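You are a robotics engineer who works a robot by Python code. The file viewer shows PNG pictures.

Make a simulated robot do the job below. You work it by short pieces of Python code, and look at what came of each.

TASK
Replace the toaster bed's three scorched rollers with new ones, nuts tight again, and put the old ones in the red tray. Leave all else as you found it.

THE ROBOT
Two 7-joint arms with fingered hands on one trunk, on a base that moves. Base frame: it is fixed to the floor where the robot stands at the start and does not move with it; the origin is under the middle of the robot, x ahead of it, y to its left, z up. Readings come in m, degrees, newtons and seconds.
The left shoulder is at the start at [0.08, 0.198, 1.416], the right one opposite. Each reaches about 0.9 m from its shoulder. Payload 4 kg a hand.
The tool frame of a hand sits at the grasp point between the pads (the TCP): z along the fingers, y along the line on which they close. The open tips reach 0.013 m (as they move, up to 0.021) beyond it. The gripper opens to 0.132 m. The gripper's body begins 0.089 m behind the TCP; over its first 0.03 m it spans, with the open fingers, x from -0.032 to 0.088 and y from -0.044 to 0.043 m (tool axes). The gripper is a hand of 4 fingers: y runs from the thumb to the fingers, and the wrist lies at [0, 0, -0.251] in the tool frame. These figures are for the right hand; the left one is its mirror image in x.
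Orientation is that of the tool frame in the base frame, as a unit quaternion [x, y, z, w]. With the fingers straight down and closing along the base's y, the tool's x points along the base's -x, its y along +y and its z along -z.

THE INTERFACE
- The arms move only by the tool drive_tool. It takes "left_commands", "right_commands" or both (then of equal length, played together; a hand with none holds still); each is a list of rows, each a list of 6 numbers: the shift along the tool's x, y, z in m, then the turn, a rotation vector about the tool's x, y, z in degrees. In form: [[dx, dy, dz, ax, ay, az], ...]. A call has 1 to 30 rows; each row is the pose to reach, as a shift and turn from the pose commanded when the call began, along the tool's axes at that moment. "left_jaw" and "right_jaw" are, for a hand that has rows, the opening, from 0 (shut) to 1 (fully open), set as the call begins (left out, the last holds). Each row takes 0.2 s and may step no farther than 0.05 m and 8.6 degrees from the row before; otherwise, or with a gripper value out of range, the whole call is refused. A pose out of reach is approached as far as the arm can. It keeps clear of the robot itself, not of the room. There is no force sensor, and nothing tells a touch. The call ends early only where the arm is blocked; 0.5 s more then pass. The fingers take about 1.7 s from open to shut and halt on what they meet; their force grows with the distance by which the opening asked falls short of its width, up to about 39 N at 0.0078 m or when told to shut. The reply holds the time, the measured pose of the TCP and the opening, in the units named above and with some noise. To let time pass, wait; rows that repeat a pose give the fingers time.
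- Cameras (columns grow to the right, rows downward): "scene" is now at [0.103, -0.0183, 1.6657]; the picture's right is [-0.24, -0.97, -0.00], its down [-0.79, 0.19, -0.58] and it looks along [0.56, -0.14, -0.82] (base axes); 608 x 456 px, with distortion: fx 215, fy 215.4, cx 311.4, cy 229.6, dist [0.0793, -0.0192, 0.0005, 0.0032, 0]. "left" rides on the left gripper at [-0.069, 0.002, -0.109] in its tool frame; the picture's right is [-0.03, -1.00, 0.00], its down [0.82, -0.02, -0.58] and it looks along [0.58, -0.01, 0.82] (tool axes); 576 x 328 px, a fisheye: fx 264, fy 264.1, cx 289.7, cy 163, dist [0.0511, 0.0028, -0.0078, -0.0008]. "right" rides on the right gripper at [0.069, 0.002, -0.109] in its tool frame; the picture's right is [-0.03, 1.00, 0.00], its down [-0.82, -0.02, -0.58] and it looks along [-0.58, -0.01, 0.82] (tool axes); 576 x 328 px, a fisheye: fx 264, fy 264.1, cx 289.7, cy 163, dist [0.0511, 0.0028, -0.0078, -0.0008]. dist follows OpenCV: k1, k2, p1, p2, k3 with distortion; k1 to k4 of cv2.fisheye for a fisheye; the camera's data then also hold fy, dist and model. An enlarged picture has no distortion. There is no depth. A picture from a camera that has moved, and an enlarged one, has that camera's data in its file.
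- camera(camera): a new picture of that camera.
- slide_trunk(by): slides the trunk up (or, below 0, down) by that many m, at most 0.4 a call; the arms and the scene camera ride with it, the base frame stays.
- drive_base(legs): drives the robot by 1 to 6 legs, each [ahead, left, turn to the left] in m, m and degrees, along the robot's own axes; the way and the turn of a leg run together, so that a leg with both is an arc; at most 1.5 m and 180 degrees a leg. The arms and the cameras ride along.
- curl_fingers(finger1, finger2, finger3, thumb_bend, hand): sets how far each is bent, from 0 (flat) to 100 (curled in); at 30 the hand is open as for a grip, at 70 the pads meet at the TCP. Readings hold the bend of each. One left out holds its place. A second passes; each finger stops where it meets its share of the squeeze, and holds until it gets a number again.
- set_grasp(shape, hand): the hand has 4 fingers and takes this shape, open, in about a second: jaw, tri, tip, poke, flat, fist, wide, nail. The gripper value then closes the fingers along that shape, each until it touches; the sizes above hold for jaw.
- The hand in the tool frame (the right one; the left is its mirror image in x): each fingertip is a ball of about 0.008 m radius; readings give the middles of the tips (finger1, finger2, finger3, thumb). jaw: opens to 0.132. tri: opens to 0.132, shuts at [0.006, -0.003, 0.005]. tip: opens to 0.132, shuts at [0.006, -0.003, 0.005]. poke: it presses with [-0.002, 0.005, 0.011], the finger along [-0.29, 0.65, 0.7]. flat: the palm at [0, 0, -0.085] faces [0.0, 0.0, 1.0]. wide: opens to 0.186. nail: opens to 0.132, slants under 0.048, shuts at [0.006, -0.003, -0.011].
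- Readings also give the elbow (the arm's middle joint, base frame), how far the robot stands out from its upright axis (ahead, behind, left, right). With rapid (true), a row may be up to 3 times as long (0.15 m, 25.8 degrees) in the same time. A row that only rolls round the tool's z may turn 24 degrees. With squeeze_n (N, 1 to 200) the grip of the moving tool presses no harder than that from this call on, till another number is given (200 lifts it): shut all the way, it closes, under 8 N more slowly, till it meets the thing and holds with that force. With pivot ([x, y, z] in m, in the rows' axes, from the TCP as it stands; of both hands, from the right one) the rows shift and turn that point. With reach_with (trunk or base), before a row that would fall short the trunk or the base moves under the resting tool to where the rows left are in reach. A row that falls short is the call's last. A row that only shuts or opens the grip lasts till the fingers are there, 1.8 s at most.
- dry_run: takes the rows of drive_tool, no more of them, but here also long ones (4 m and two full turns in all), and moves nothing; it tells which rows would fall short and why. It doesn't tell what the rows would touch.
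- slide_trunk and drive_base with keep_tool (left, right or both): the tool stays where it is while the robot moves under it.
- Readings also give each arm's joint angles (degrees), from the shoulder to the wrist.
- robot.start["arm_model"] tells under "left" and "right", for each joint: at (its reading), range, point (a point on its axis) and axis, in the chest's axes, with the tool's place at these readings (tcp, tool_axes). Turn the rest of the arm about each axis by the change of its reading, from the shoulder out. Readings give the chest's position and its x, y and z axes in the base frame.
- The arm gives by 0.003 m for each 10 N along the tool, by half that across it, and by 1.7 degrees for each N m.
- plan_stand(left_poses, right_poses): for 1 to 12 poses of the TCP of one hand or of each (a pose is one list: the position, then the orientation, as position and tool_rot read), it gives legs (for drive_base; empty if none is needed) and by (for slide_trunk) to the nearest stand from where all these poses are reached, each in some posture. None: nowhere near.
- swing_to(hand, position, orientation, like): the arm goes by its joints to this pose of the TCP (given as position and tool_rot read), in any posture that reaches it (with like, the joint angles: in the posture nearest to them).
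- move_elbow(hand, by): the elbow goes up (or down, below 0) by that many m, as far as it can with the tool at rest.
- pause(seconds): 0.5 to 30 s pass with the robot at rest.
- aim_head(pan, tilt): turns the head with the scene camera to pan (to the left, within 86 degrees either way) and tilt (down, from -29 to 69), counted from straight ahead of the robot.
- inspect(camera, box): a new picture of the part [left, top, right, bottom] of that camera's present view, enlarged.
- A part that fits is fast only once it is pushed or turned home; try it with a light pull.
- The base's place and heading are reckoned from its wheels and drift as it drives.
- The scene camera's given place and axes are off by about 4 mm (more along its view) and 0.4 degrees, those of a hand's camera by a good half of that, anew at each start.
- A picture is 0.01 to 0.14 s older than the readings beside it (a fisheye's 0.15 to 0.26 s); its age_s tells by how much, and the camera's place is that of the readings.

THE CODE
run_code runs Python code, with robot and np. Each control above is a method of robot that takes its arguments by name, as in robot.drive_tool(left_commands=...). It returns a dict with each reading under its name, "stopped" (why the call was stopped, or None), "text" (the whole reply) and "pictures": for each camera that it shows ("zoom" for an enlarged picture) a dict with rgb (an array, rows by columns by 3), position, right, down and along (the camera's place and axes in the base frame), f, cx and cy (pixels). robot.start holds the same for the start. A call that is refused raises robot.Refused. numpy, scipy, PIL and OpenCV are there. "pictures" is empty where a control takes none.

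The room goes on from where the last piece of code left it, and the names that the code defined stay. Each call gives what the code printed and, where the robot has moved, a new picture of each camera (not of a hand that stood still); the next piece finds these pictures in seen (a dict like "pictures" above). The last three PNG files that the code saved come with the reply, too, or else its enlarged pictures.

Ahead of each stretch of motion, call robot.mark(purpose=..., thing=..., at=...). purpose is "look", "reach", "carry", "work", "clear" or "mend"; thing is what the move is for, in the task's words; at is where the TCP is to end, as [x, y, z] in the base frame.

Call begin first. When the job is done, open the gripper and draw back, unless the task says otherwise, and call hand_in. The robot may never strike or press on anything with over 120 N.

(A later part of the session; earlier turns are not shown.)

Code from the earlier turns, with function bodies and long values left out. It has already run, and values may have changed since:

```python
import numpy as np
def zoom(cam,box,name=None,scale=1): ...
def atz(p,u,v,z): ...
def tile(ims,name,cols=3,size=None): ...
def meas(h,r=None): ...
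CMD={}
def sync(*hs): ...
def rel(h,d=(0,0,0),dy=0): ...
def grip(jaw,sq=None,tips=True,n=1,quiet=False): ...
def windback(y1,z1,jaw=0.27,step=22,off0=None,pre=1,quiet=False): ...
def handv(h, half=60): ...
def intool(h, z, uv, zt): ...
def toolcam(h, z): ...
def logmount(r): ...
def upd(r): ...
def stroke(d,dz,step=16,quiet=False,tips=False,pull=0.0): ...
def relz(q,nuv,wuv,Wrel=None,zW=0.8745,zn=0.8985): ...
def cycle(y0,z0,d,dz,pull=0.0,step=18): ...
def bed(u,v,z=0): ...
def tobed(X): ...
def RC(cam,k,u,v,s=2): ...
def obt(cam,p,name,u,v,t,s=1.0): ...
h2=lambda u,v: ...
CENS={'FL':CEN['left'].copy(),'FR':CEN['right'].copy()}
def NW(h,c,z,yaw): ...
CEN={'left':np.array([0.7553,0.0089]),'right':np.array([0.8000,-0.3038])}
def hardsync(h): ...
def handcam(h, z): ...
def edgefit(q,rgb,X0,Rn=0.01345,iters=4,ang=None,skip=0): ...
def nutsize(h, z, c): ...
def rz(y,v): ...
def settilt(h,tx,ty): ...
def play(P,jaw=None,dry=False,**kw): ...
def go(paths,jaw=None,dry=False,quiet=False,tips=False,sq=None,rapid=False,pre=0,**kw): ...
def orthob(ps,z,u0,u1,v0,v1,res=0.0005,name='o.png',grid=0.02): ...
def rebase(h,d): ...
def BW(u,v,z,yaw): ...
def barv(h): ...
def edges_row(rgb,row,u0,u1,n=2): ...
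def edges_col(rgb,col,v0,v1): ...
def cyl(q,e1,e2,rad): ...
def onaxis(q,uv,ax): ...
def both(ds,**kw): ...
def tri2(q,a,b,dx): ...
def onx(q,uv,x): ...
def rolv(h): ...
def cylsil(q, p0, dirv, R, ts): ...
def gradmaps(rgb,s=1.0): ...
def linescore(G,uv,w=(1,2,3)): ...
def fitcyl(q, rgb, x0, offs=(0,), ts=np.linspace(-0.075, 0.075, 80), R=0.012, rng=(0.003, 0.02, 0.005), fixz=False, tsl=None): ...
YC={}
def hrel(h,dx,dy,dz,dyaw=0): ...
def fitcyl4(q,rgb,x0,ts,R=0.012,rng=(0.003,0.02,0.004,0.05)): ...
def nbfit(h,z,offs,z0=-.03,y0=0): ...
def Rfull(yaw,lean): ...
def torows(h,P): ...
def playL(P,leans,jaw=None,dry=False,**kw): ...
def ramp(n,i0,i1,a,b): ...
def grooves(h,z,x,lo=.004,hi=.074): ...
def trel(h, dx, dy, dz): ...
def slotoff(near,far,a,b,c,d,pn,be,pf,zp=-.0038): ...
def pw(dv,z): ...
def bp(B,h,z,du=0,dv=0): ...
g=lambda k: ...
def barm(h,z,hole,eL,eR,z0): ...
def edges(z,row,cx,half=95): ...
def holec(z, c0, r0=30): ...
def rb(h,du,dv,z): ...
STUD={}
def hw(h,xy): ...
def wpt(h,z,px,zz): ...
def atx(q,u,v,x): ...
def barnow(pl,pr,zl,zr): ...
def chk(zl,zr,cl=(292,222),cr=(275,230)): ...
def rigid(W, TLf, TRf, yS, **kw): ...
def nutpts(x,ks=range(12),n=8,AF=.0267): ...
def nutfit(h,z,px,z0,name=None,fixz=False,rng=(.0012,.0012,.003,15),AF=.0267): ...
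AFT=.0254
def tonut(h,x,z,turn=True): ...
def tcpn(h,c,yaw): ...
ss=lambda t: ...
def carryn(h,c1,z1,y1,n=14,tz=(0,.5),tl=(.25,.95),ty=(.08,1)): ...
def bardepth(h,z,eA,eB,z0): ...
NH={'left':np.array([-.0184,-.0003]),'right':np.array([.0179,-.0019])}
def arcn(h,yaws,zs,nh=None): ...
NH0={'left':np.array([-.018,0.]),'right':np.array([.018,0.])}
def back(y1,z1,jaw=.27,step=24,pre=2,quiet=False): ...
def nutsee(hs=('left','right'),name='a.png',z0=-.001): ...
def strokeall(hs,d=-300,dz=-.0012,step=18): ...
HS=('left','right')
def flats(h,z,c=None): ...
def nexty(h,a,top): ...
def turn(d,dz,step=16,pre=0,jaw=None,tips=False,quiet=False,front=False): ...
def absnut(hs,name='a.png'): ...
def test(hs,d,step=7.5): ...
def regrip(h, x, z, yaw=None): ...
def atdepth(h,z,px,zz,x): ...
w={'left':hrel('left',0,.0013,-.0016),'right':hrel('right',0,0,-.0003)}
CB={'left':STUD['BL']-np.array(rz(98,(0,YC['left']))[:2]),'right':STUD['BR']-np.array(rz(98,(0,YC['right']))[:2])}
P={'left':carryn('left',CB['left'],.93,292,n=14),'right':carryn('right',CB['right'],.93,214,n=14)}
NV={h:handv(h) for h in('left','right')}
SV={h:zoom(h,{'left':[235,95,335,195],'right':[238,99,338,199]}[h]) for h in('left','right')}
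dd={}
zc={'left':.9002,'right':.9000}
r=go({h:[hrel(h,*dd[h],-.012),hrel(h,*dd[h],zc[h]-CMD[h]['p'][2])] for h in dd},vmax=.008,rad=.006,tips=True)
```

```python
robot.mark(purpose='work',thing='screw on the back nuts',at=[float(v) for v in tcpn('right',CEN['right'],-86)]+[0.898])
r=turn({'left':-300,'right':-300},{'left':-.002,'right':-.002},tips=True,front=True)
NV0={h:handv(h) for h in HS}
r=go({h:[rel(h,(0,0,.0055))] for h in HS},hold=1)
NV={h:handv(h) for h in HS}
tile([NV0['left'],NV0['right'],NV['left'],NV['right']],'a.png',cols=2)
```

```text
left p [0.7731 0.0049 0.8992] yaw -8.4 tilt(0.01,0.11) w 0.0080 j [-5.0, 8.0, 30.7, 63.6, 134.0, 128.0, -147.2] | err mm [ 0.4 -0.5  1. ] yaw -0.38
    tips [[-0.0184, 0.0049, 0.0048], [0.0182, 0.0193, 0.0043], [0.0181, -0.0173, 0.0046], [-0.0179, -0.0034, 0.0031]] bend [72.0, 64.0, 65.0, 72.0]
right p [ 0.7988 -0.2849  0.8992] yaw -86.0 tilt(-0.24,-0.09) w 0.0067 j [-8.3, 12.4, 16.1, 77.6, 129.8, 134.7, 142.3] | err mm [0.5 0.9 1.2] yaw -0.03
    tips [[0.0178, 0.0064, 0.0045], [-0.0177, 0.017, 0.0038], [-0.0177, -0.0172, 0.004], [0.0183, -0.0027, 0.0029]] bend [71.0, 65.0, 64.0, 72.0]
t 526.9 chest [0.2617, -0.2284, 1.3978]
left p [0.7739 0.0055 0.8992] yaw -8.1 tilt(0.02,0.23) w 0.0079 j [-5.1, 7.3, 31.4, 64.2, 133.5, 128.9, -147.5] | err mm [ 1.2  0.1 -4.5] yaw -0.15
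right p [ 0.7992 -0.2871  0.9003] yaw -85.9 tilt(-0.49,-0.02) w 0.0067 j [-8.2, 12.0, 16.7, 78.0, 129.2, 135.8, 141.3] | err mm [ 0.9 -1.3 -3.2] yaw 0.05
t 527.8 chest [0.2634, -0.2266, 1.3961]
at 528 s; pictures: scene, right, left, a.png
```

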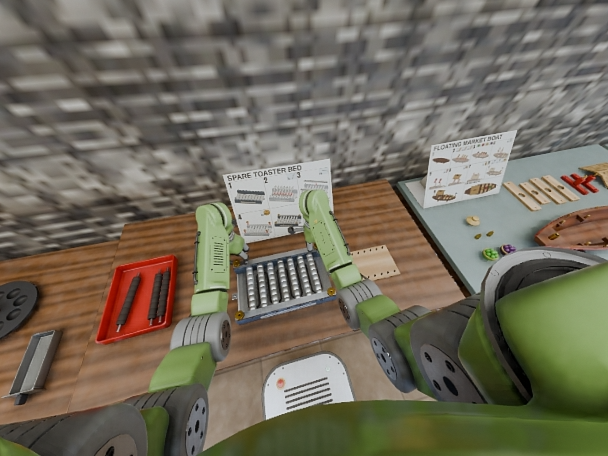

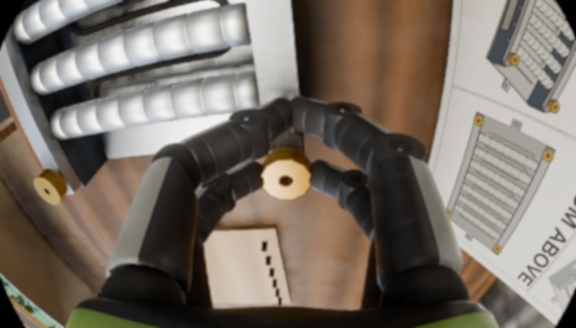

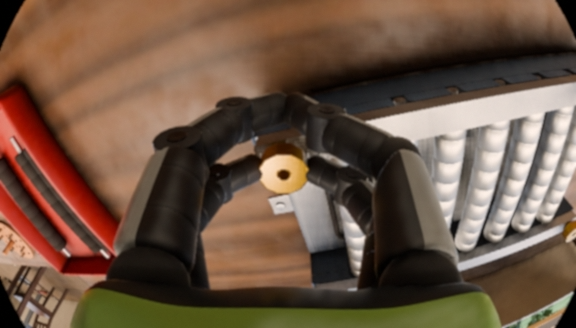

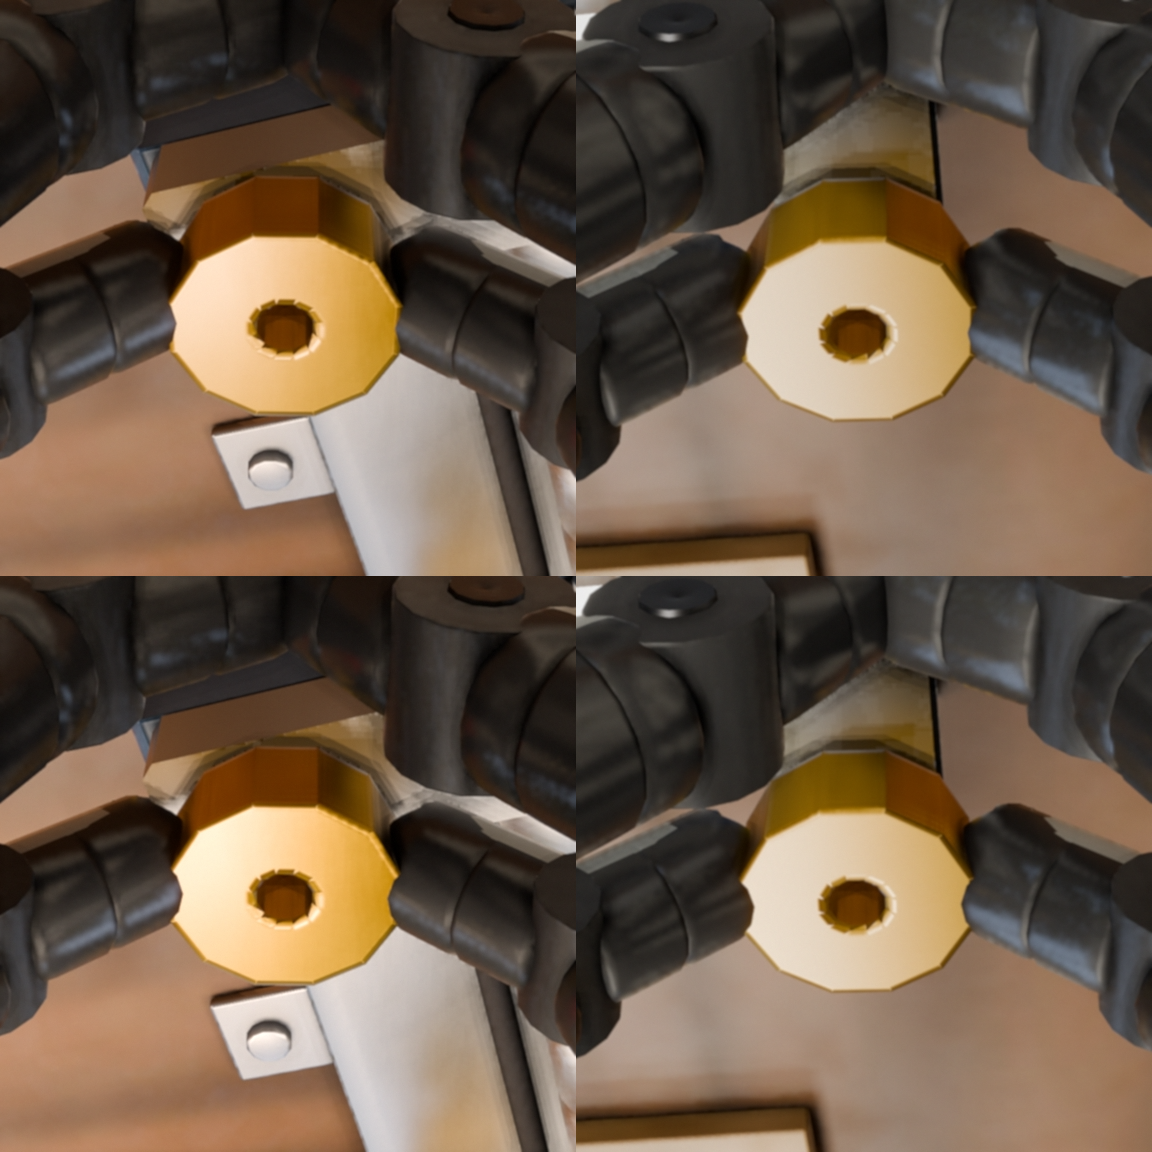

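```python
Y0={'left':292.,'right':214.}
ims=[]
for z in(.9002,.8996):
    r=back(Y0,{'left':z,'right':z});ims+=[handv(h) for h in HS]
    r=turn({h:-300 for h in HS},{h:-.0007 for h in HS},step=18,pre=1,jaw={h:0 for h in HS})
ims+=[handv(h) for h in HS];tile(ims,'a.png',cols=2)
```

```text
left p [ 0.7605 -0.0081  0.9004] yaw -68.1 tilt(0.45,0.25) w 0.0366 j [-6.7, 17.5, 4.7, 85.3, 128.2, 136.6, 149.0] | err mm [-0.9 -0.4  0.2] yaw -0.08
right p [ 0.8162 -0.2932  0.902 ] yaw -146.2 tilt(0.29,-0.15) w 0.0355 j [-6.8, 1.7, 48.5, 47.6, 138.6, 120.4, -150.2] | err mm [1.8 0.9 1.8] yaw -0.17
t 534.6 chest [0.2602, -0.2282, 1.3958]
left p [0.7735 0.0063 0.8995] yaw -8.1 tilt(0.35,0.09) w 0.0080 j [-4.8, 5.6, 35.8, 59.9, 135.6, 125.6, -145.7] | err mm [ 1.1 -0.2  0.1] yaw -0.15
right p [ 0.7982 -0.285   0.898 ] yaw -86.2 tilt(-0.26,0.40) w 0.0050 j [-8.0, 12.8, 14.9, 78.6, 130.0, 134.9, 142.1] | err mm [ 0.   1.2 -1.4] yaw -0.19
t 543.9 chest [0.2605, -0.2278, 1.397]
left p [ 0.7623 -0.0084  0.9006] yaw -67.8 tilt(0.22,0.13) w 0.0363 j [-6.5, 16.3, 7.4, 83.7, 128.7, 136.3, 149.3] | err mm [ 0.9 -0.7  1. ] yaw 0.17
right p [ 0.8151 -0.2938  0.8995] yaw -146.0 tilt(0.03,-0.11) w 0.0361 j [-6.7, 2.1, 47.1, 48.8, 138.4, 120.9, -150.6] | err mm [ 0.7  0.3 -0.1] yaw -0.03
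t 548.6 chest [0.2601, -0.2276, 1.3958]
left p [0.773  0.0063 0.8989] yaw -8.4 tilt(0.37,0.32) w 0.0071 j [-4.9, 5.4, 36.1, 59.8, 135.5, 125.7, -145.9] | err mm [ 0.6 -0.2  0.1] yaw -0.37
right p [ 0.7982 -0.286   0.8995] yaw -86.0 tilt(-0.08,-0.08) w 0.0049 j [-8.3, 12.2, 16.2, 77.7, 129.8, 134.6, 142.2] | err mm [0.  0.2 0.7] yaw -0.03
t 557.9 chest [0.2626, -0.2279, 1.3963]
at 558 s; pictures: scene, a.png
```

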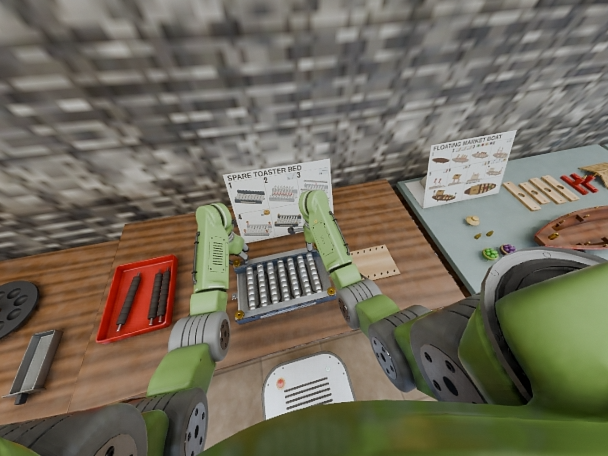

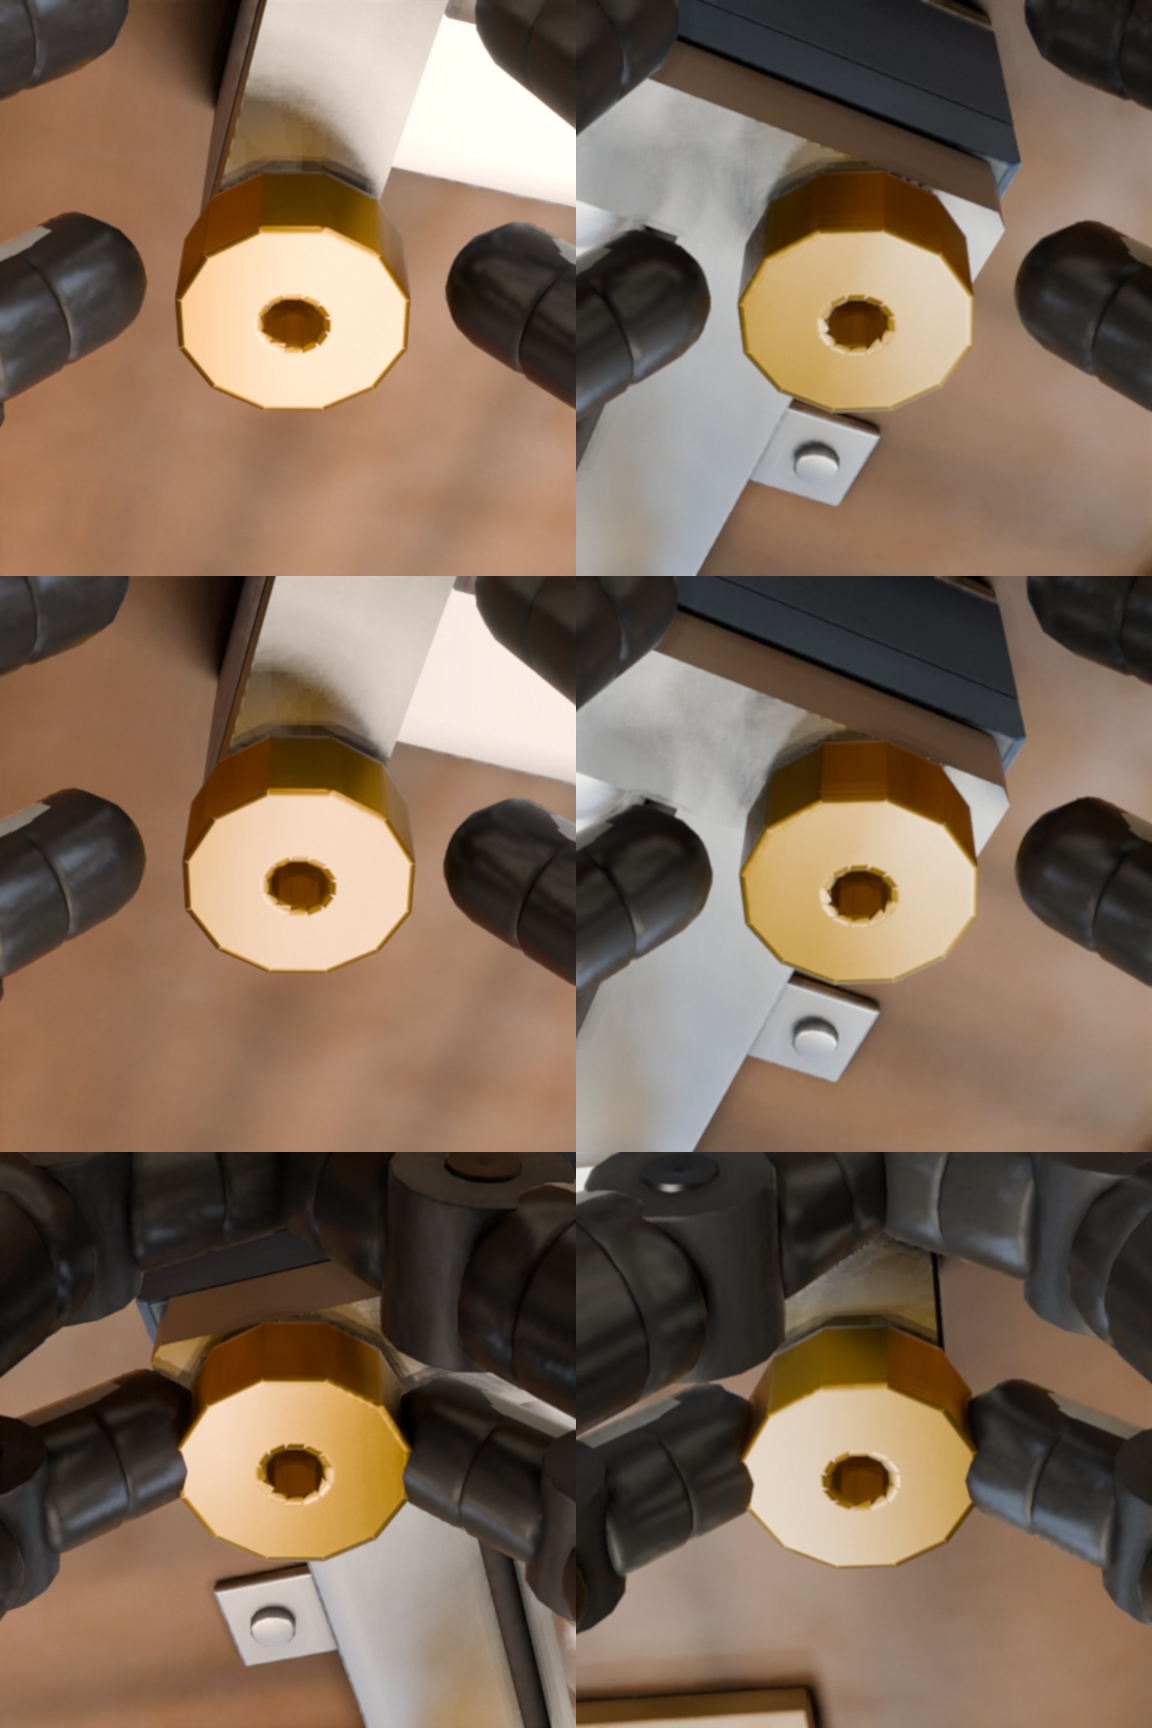

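```python
ims=[]
r=back(Y0,{'left':.8991,'right':.8991});ims+=[handv(h) for h in HS]
r=turn({h:-300 for h in HS},{h:-.0006 for h in HS},step=18,pre=1,jaw={h:0 for h in HS})
r=back(Y0,{'left':.8988,'right':.8988});ims+=[handv(h) for h in HS]
r=turn({h:-255 for h in HS},{h:-.0004 for h in HS},step=18,pre=1,jaw={h:0 for h in HS},tips=True)
tile(ims,'b.png',cols=2)
o=absnut(HS)
```

```text
left p [ 0.7622 -0.008   0.8993] yaw -68.0 tilt(0.25,-0.03) w 0.0353 j [-6.4, 16.2, 7.4, 83.8, 128.9, 136.1, 149.3] | err mm [ 0.8 -0.3  0.2] yaw 0.02
right p [ 0.8149 -0.2929  0.8995] yaw -146.0 tilt(0.03,-0.11) w 0.0353 j [-6.8, 1.5, 48.3, 47.8, 138.8, 120.5, -150.3] | err mm [0.5 1.2 0.4] yaw -0.03
t 564.9 chest [0.2605, -0.2287, 1.3965]
left p [0.7718 0.007  0.8969] yaw -8.0 tilt(0.11,-0.12) w 0.0083 j [-4.7, 5.5, 36.3, 59.5, 135.6, 125.9, -145.9] | err mm [-0.6  0.5 -1.5] yaw -0.02
right p [ 0.7984 -0.2858  0.8989] yaw -86.1 tilt(-0.32,-0.17) w 0.0085 j [-8.2, 12.0, 17.0, 77.0, 129.7, 134.9, 142.1] | err mm [0.2 0.4 0.5] yaw -0.11
t 574.2 chest [0.2603, -0.2266, 1.3959]
left p [ 0.7613 -0.009   0.8995] yaw -68.1 tilt(0.06,0.09) w 0.0347 j [-6.6, 16.3, 7.4, 83.6, 128.3, 136.7, 148.9] | err mm [-0.1 -1.3  0.7] yaw -0.08
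right p [ 0.8145 -0.2941  0.8987] yaw -146.1 tilt(-0.30,-0.21) w 0.0356 j [-6.8, 1.6, 49.0, 46.7, 138.8, 120.3, -150.2] | err mm [ 0.1  0.  -0.1] yaw -0.06
t 578.7 chest [0.2602, -0.2286, 1.3948]
left p [0.7704 0.0189 0.8984] yaw 37.1 tilt(0.33,0.11) w 0.0078 j [-3.2, 5.5, 34.4, 62.2, 134.6, 127.1, -103.1] | err mm [ 1.4 -0.9  0.1] yaw 0.09
    tips [[-0.0177, 0.0045, 0.0046], [0.0178, 0.018, 0.0044], [0.018, -0.0165, 0.0041], [-0.0182, -0.0039, 0.0033]] bend [72.0, 64.0, 65.0, 72.0]
right p [ 0.7876 -0.2918  0.8981] yaw -41.3 tilt(-0.07,0.15) w 0.0048 j [-7.8, 7.1, 21.4, 78.1, 129.6, 135.2, 96.7] | err mm [ 1.7  0.6 -0.2] yaw -0.33
    tips [[0.0177, 0.0053, 0.0049], [-0.0174, 0.0176, 0.0043], [-0.0182, -0.0184, 0.0037], [0.0178, -0.0027, 0.0047]] bend [71.0, 65.0, 65.0, 71.0]
t 587.4 chest [0.2615, -0.2267, 1.3956]
left nut xyz mm [-15.4   1.3   2.1] flats 0.9 deg score 4.5
   abs flats 8.0
right nut xyz mm [14.2 -0.3  5.3] flats 1.4 deg score 3.5
   abs flats 20.1
at 590 s; pictures: scene, right, left, b.png, a.png
```

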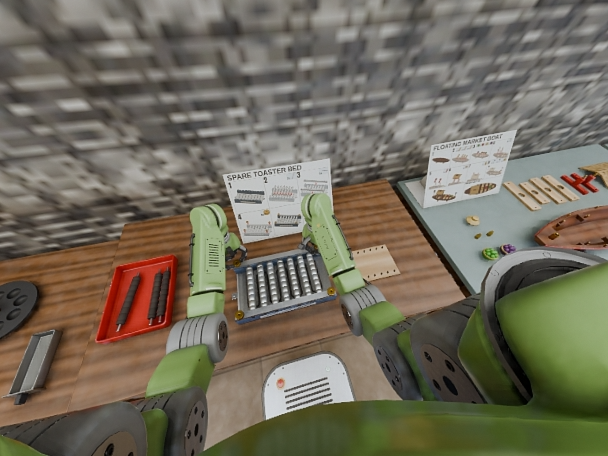

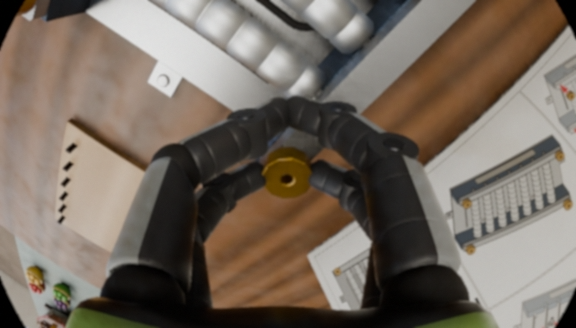

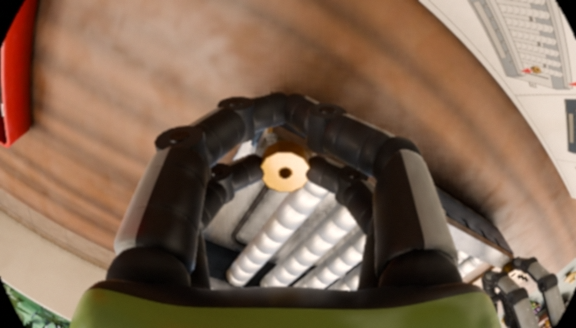

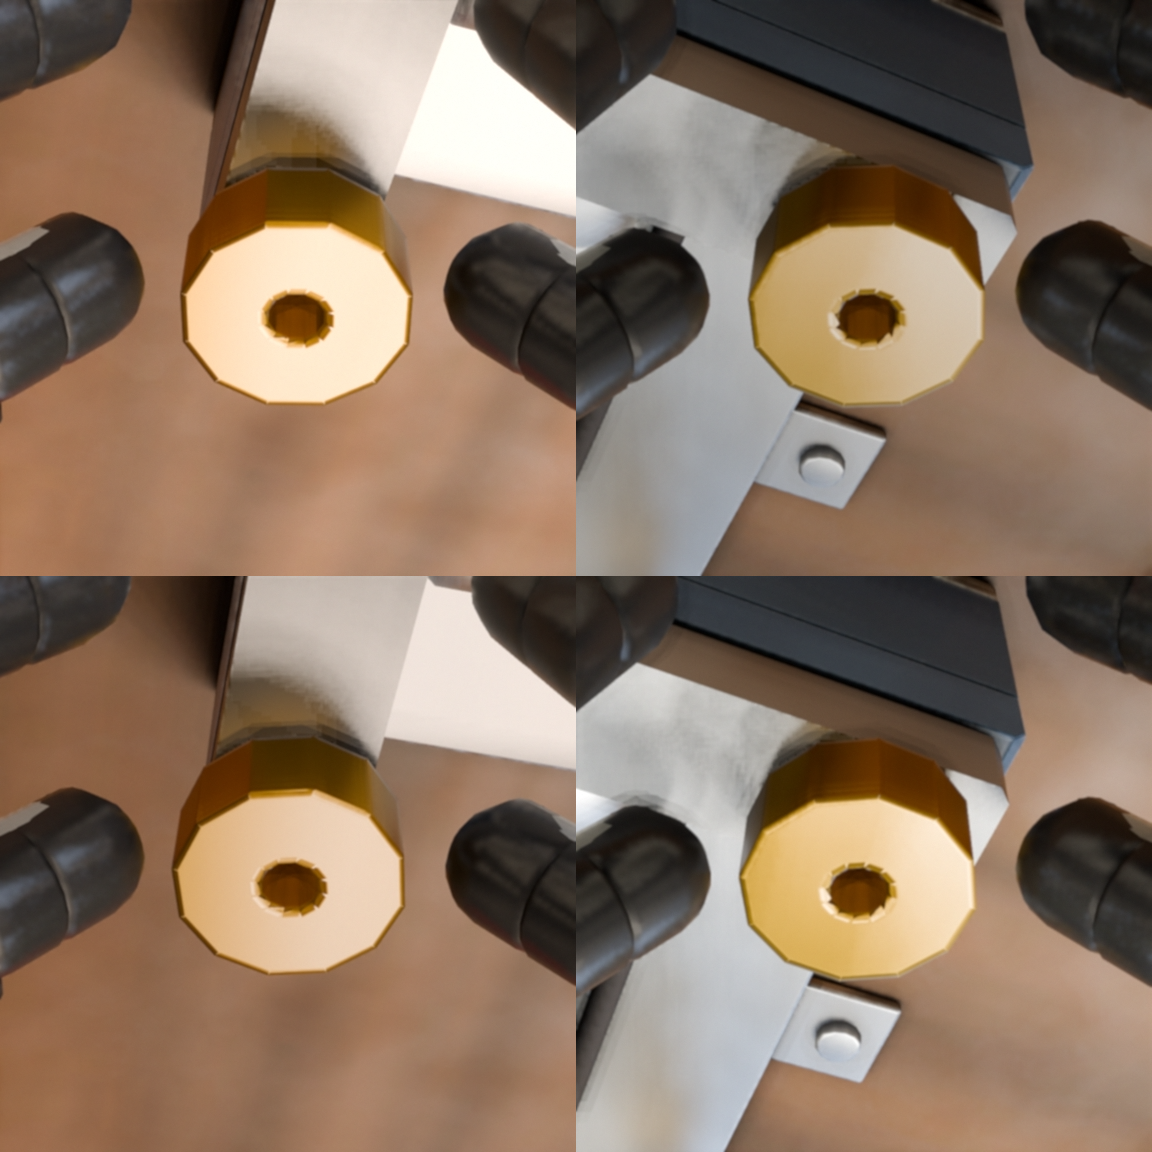

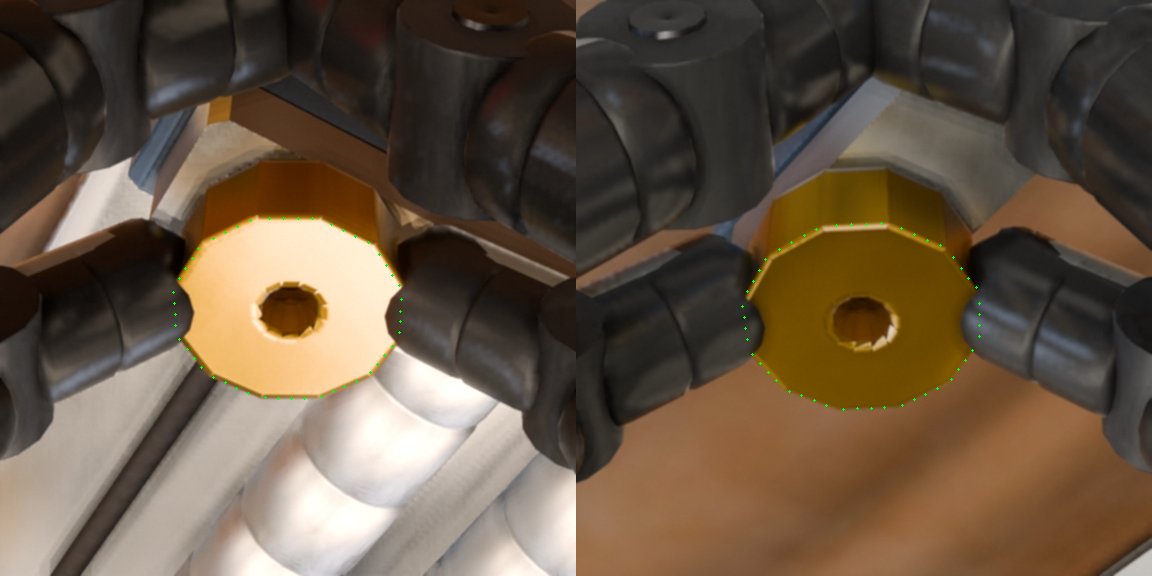

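```python
r=turn({h:-45 for h in HS},{h:-.0003 for h in HS},step=12,tips=True)
o=absnut(HS)
```

```text
left p [0.7718 0.0065 0.899 ] yaw -8.3 tilt(0.24,0.10) w 0.0078 j [-4.8, 4.2, 39.1, 57.3, 136.4, 124.5, -145.1] | err mm [-0.6  0.   1. ] yaw -0.26
    tips [[-0.0177, 0.0045, 0.0046], [0.0178, 0.018, 0.0044], [0.018, -0.0165, 0.0041], [-0.0182, -0.0039, 0.0033]] bend [72.0, 64.0, 65.0, 72.0]
right p [ 0.8001 -0.2861  0.8971] yaw -86.1 tilt(0.00,0.00) w 0.0051 j [-8.1, 12.7, 15.1, 78.4, 130.0, 134.5, 142.4] | err mm [ 1.9  0.1 -0.9] yaw -0.11
    tips [[0.0177, 0.0053, 0.0049], [-0.018, 0.0161, 0.0045], [-0.0182, -0.0184, 0.0037], [0.0178, -0.0027, 0.0047]] bend [71.0, 65.0, 65.0, 71.0]
t 593.2 chest [0.2606, -0.2279, 1.3958]
left nut xyz mm [-15.4   0.7   1.9] flats 1.1 deg score 4.6
   abs flats 22.9
right nut xyz mm [17.4 -0.8  1.4] flats 2.7 deg score 4.5
   abs flats 6.6
at 595 s; pictures: scene, right, left, a.png
```

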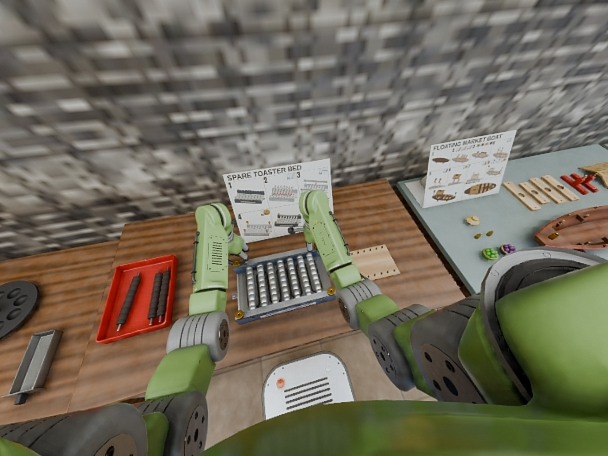

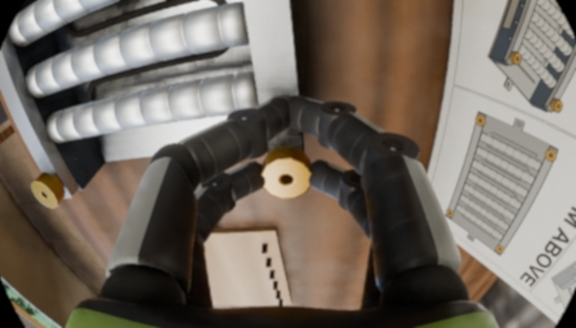

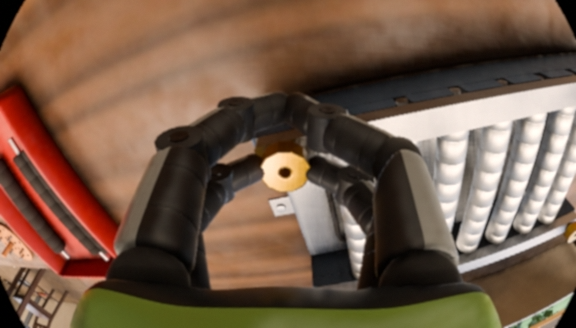

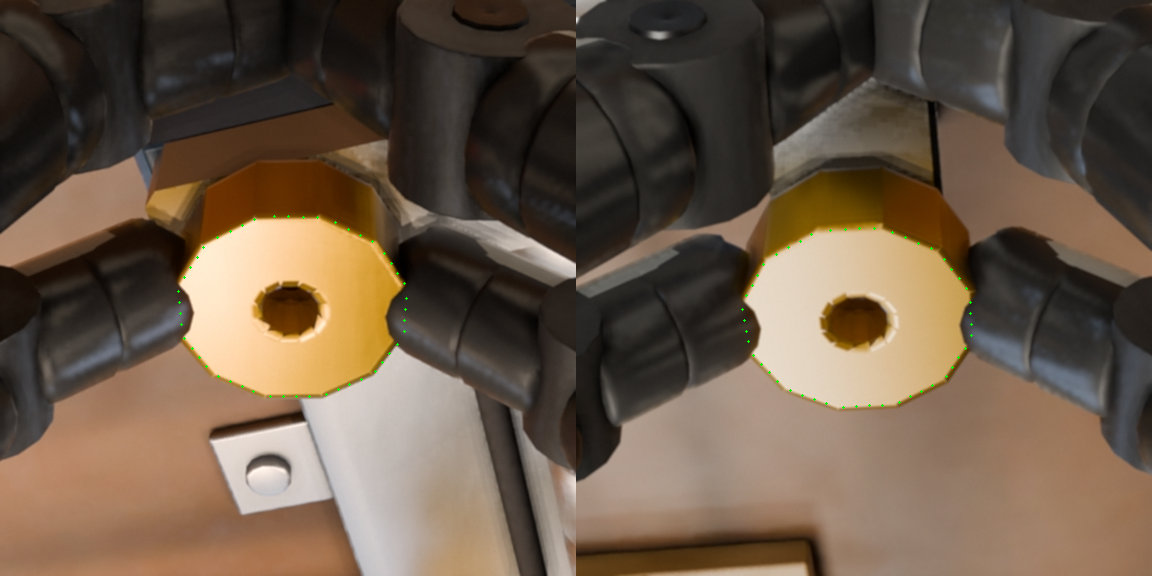

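```python
robot.mark(purpose='work',thing='tighten the back nuts',at=[float(v) for v in tcpn('right',CEN['right'],20)]+[0.898])
r=back({'left':-8+210+1.,'right':-86+210+2.5},{'left':.8982,'right':.8982})
def quickflats(h,z):
    q=handcam(h,z);c={'left':(293,314),'right':(286,320)}[h]
    x,im=nutfit(h,z,c,-.001,AF=AFT,rng=(.003,.002,.002,15));return x,im
a2=[handv(h) for h in HS];tile(a2,'b.png')
r=turn({h:-37 for h in HS},{h:-.0001 for h in HS},step=10,pre=1,jaw={h:0 for h in HS},tips=True)
o=absnut(HS)
```

```text
left p [0.7386 0.0015 0.8998] yaw -156.7 tilt(0.14,-0.09) w 0.0358 j [-5.0, 6.7, 19.3, 81.7, 128.2, 137.0, 58.4] | err mm [ 0.5 -0.4  1.6] yaw 0.32
right p [ 0.8121 -0.3182  0.899 ] yaw 126.5 tilt(0.05,-0.15) w 0.0366 j [-4.0, 3.1, 38.9, 59.4, 135.2, 126.2, -69.1] | err mm [1.9 0.4 0.8] yaw 0.01
t 598.7 chest [0.2597, -0.2293, 1.395]
left p [0.7359 0.0113 0.899 ] yaw 166.6 tilt(-0.10,0.13) w 0.0058 j [-3.6, 4.8, 23.6, 78.3, 129.0, 135.9, 21.2] | err mm [-1.3 -2.   1. ] yaw 0.56
    tips [[-0.0186, 0.0064, 0.0052], [0.0182, 0.0169, 0.0048], [0.0183, -0.0194, 0.0037], [-0.0185, -0.0033, 0.0039]] bend [71.0, 65.0, 64.0, 71.0]
right p [ 0.7998 -0.3218  0.8982] yaw 90.0 tilt(0.08,-0.08) w 0.0075 j [-3.8, 2.0, 35.8, 65.3, 133.5, 128.9, -34.4] | err mm [0.5 0.4 0.2] yaw 0.50
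    tips [[0.0177, 0.0063, 0.0044], [-0.0181, 0.0178, 0.004], [-0.0182, -0.018, 0.0042], [0.0185, -0.0031, 0.0031]] bend [71.0, 65.0, 65.0, 73.0]
t 605.1 chest [0.2598, -0.2297, 1.395]
left nut xyz mm [-13.6  -0.1   3.7] flats 8.1 deg score 3.5
   abs flats 24.6
right nut xyz mm [16.7  0.   3.2] flats 6.2 deg score 4.0
   abs flats 6.2
at 607 s; pictures: scene, right, left, b.png, a.png
```

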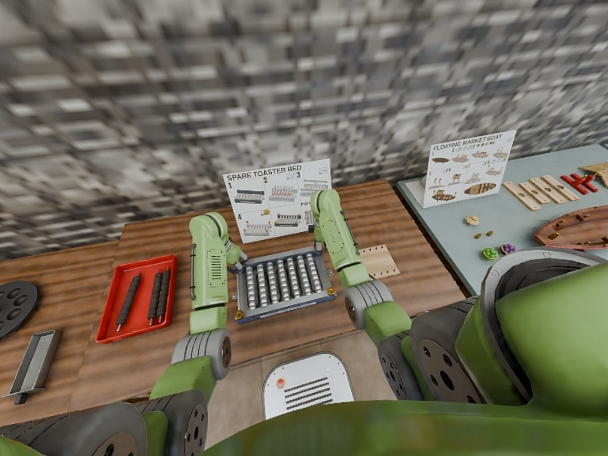

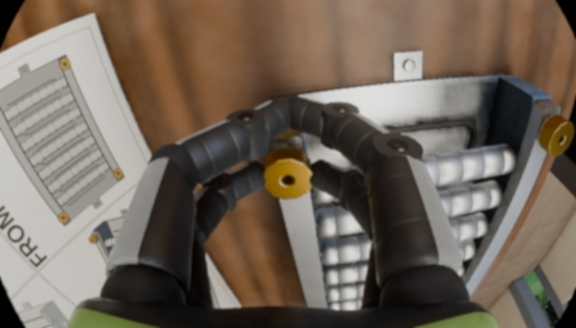

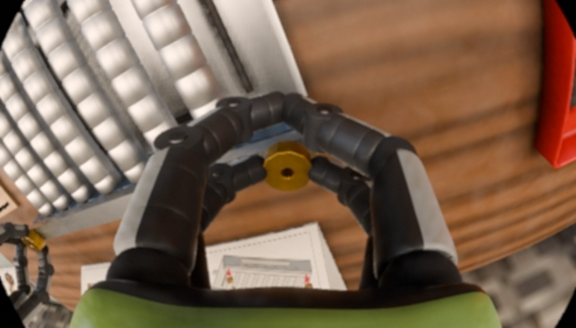

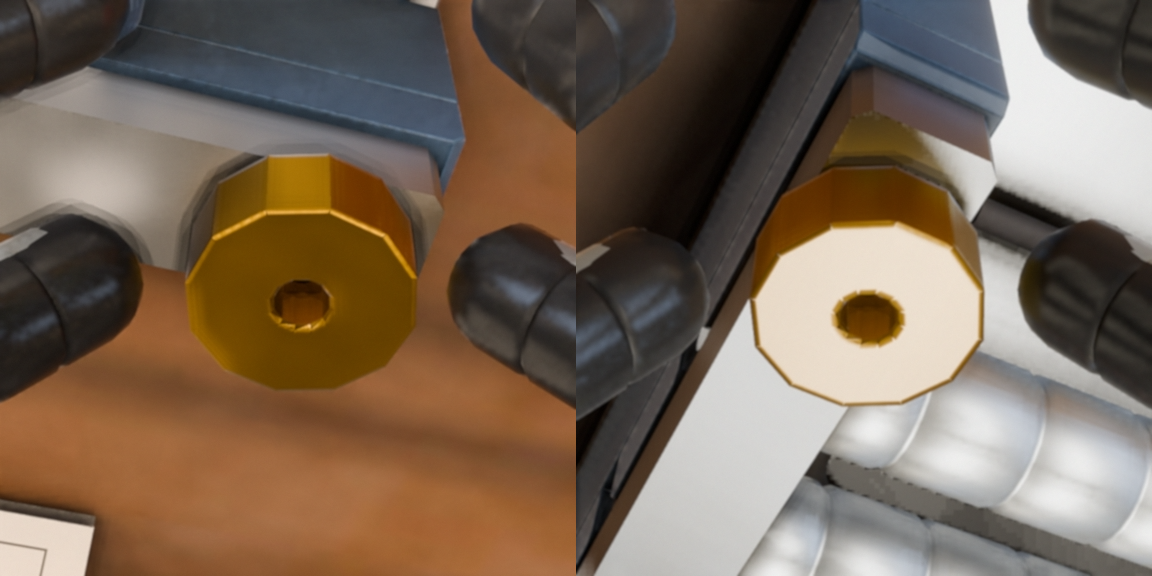

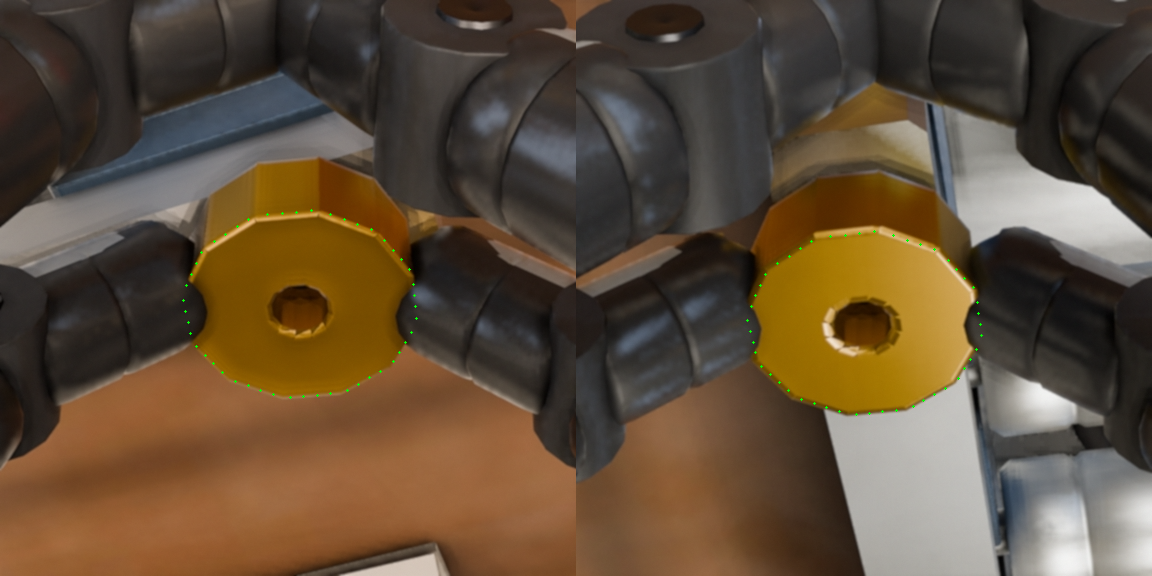

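```python
r=turn({h:-13 for h in HS},{h:0 for h in HS},step=5,tips=True)
a3=[handv(h) for h in HS]
o={};ims=[]
for h,z in zip(HS,a3):
    o[h],im=quickflats(h,z);ims.append(im);print('   abs %.1f'%((meas(h)[1]+o[h][3])%30))
tile(ims,'a.png')
```

```text
left p [0.7379 0.0157 0.8975] yaw 154.2 tilt(0.11,-0.03) w 0.0058 j [-3.1, 4.2, 24.9, 77.3, 129.7, 134.9, 8.9] | err mm [-0.7 -1.4 -0.5] yaw 1.23
    tips [[-0.0186, 0.0064, 0.0052], [0.0182, 0.0169, 0.0048], [0.0183, -0.0194, 0.0037], [-0.0185, -0.0033, 0.0039]] bend [71.0, 65.0, 64.0, 71.0]
right p [ 0.7957 -0.3229  0.8962] yaw 77.3 tilt(-0.02,-0.16) w 0.0075 j [-3.9, 1.7, 34.7, 67.2, 132.8, 130.0, -22.4] | err mm [ 0.4 -1.2 -1.8] yaw 0.84
    tips [[0.0177, 0.0063, 0.0044], [-0.0181, 0.0178, 0.004], [-0.0182, -0.018, 0.0042], [0.0185, -0.0031, 0.0031]] bend [71.0, 65.0, 64.0, 73.0]
t 609.7 chest [0.2601, -0.2294, 1.395]
left nut xyz mm [-13.7  -0.    3.7] flats 9.6 deg score 3.6
   abs 13.8
right nut xyz mm [14.2 -0.4  6.1] flats 8.2 deg score 4.0
   abs 25.5
at 610 s; pictures: scene, right, left, a.png
```

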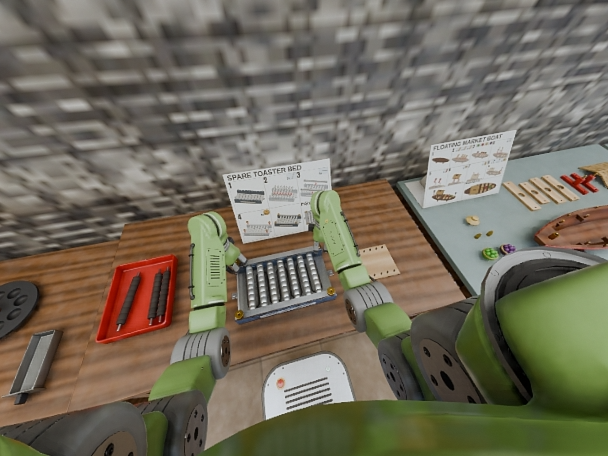

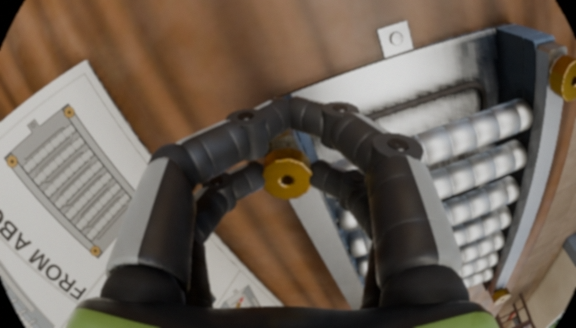

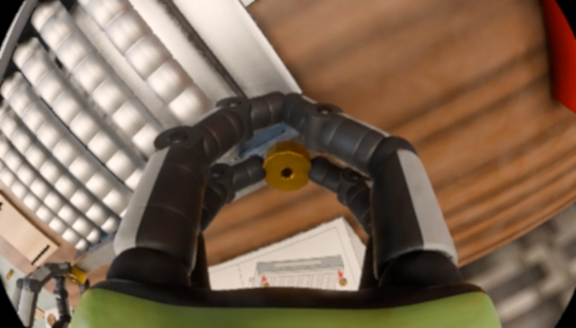

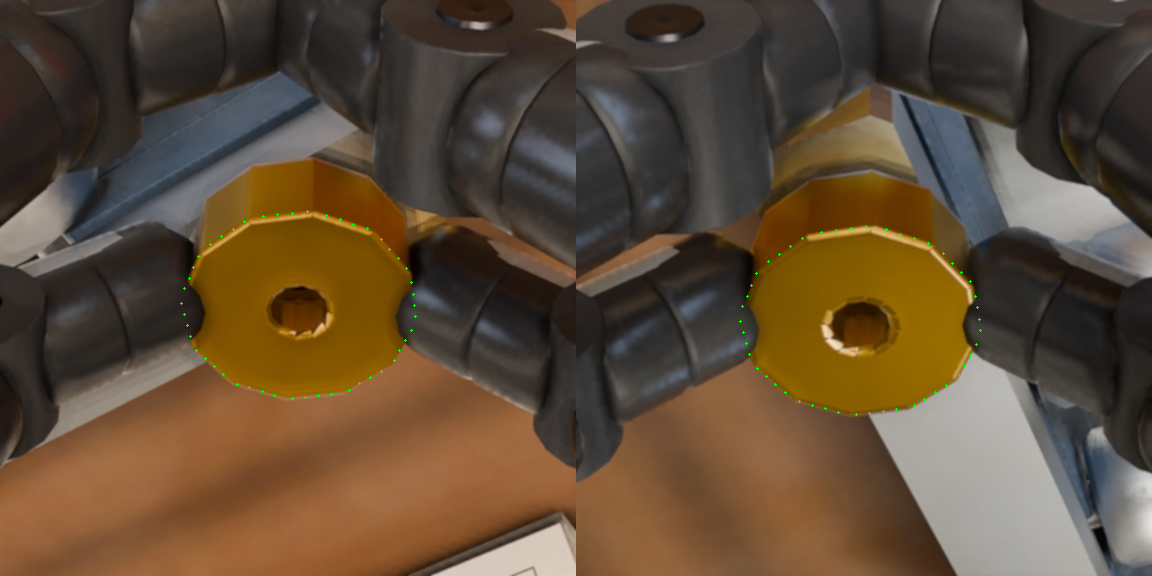

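```python
def stepchk(hs,d):
    r=turn({h:d for h in hs},{h:0 for h in hs},step=5,tips=False)
    a3=[handv(h) for h in hs];o={};ims=[]
    for h,z in zip(hs,a3):
        o[h],im=quickflats(h,z);ims.append(im);print('   abs %.1f'%((meas(h)[1]+o[h][3])%30))
    tile(ims,'a.png');return o
o=stepchk(HS,-12)
```

```text
left p [0.7426 0.0169 0.8983] yaw 141.5 tilt(0.25,0.03) w 0.0057 j [-2.9, 4.1, 26.2, 75.9, 130.4, 134.0, -3.3] | err mm [ 2.  -3.4  0.3] yaw 0.46
right p [ 0.7923 -0.3203  0.8974] yaw 65.5 tilt(0.06,-0.10) w 0.0075 j [-4.2, 1.3, 33.7, 69.2, 132.1, 131.0, -11.0] | err mm [ 0.6  0.1 -0.6] yaw 1.00
t 612.9 chest [0.2628, -0.2293, 1.3957]
left nut xyz mm [-9.9  0.   3.4] flats -8.9 deg score 3.4
   abs 12.6
right nut xyz mm [14.6 -0.   5.8] flats 10.7 deg score 3.9
   abs 16.2
at 613 s; pictures: scene, right, left, a.png
```

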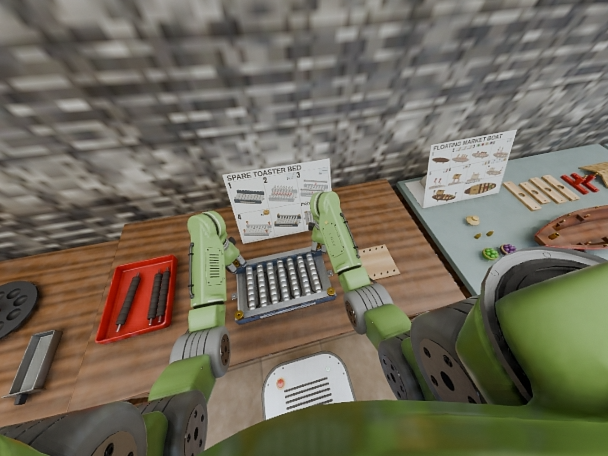

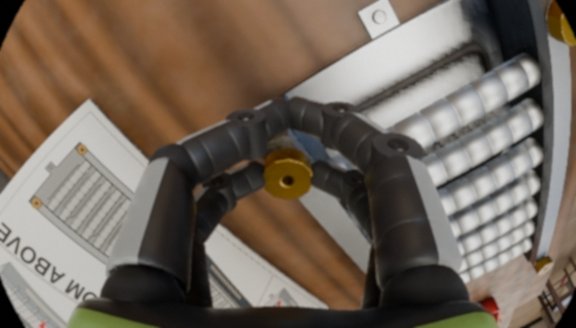

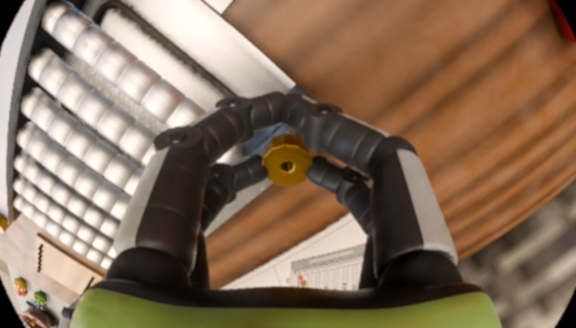

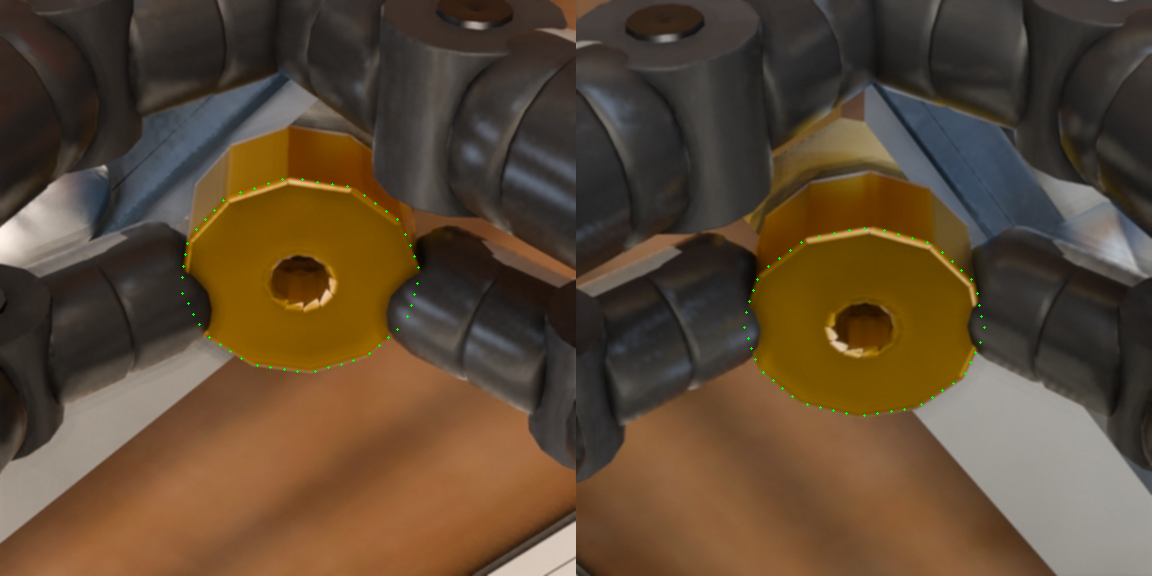

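```python
Pr=arcn('right',CMD['right']['yaw']-np.array([0,2,6,10,12.]),CMD['right']['p'][2])
Pl=np.array([rel('left',(0,0,min(k+1,2)*.0007)) for k in range(5)])
r=play({'left':Pl,'right':Pr},{'left':.27})
a3=[handv(h) for h in HS];o={};ims=[]
for h,z in zip(HS,a3):
    o[h],im=quickflats(h,z);ims.append(im);print('   abs %.1f'%((meas(h)[1]+o[h][3])%30))
tile(ims,'a.png')
```

```text
left p [0.7394 0.0197 0.8998] yaw 141.1 tilt(0.11,-0.04) w 0.0360 j [-2.8, 3.4, 27.0, 76.3, 129.6, 135.1, -4.5] | err mm [-1.2 -0.6  0.4] yaw 0.10
right p [ 0.7917 -0.3153  0.8978] yaw 53.2 tilt(-0.31,0.10) w 0.0074 j [-4.6, 2.1, 32.3, 70.2, 131.8, 132.1, 1.1] | err mm [ 3.2  3.2 -0.2] yaw 0.73
t 617.9 chest [0.2627, -0.2274, 1.3949]
left nut xyz mm [-13.3   0.2   1.9] flats -7.6 deg score 4.2
   abs 13.5
right nut xyz mm [10.4 -0.6  4.8] flats -6.8 deg score 3.7
   abs 16.4
at 618 s; pictures: scene, right, left, a.png
```

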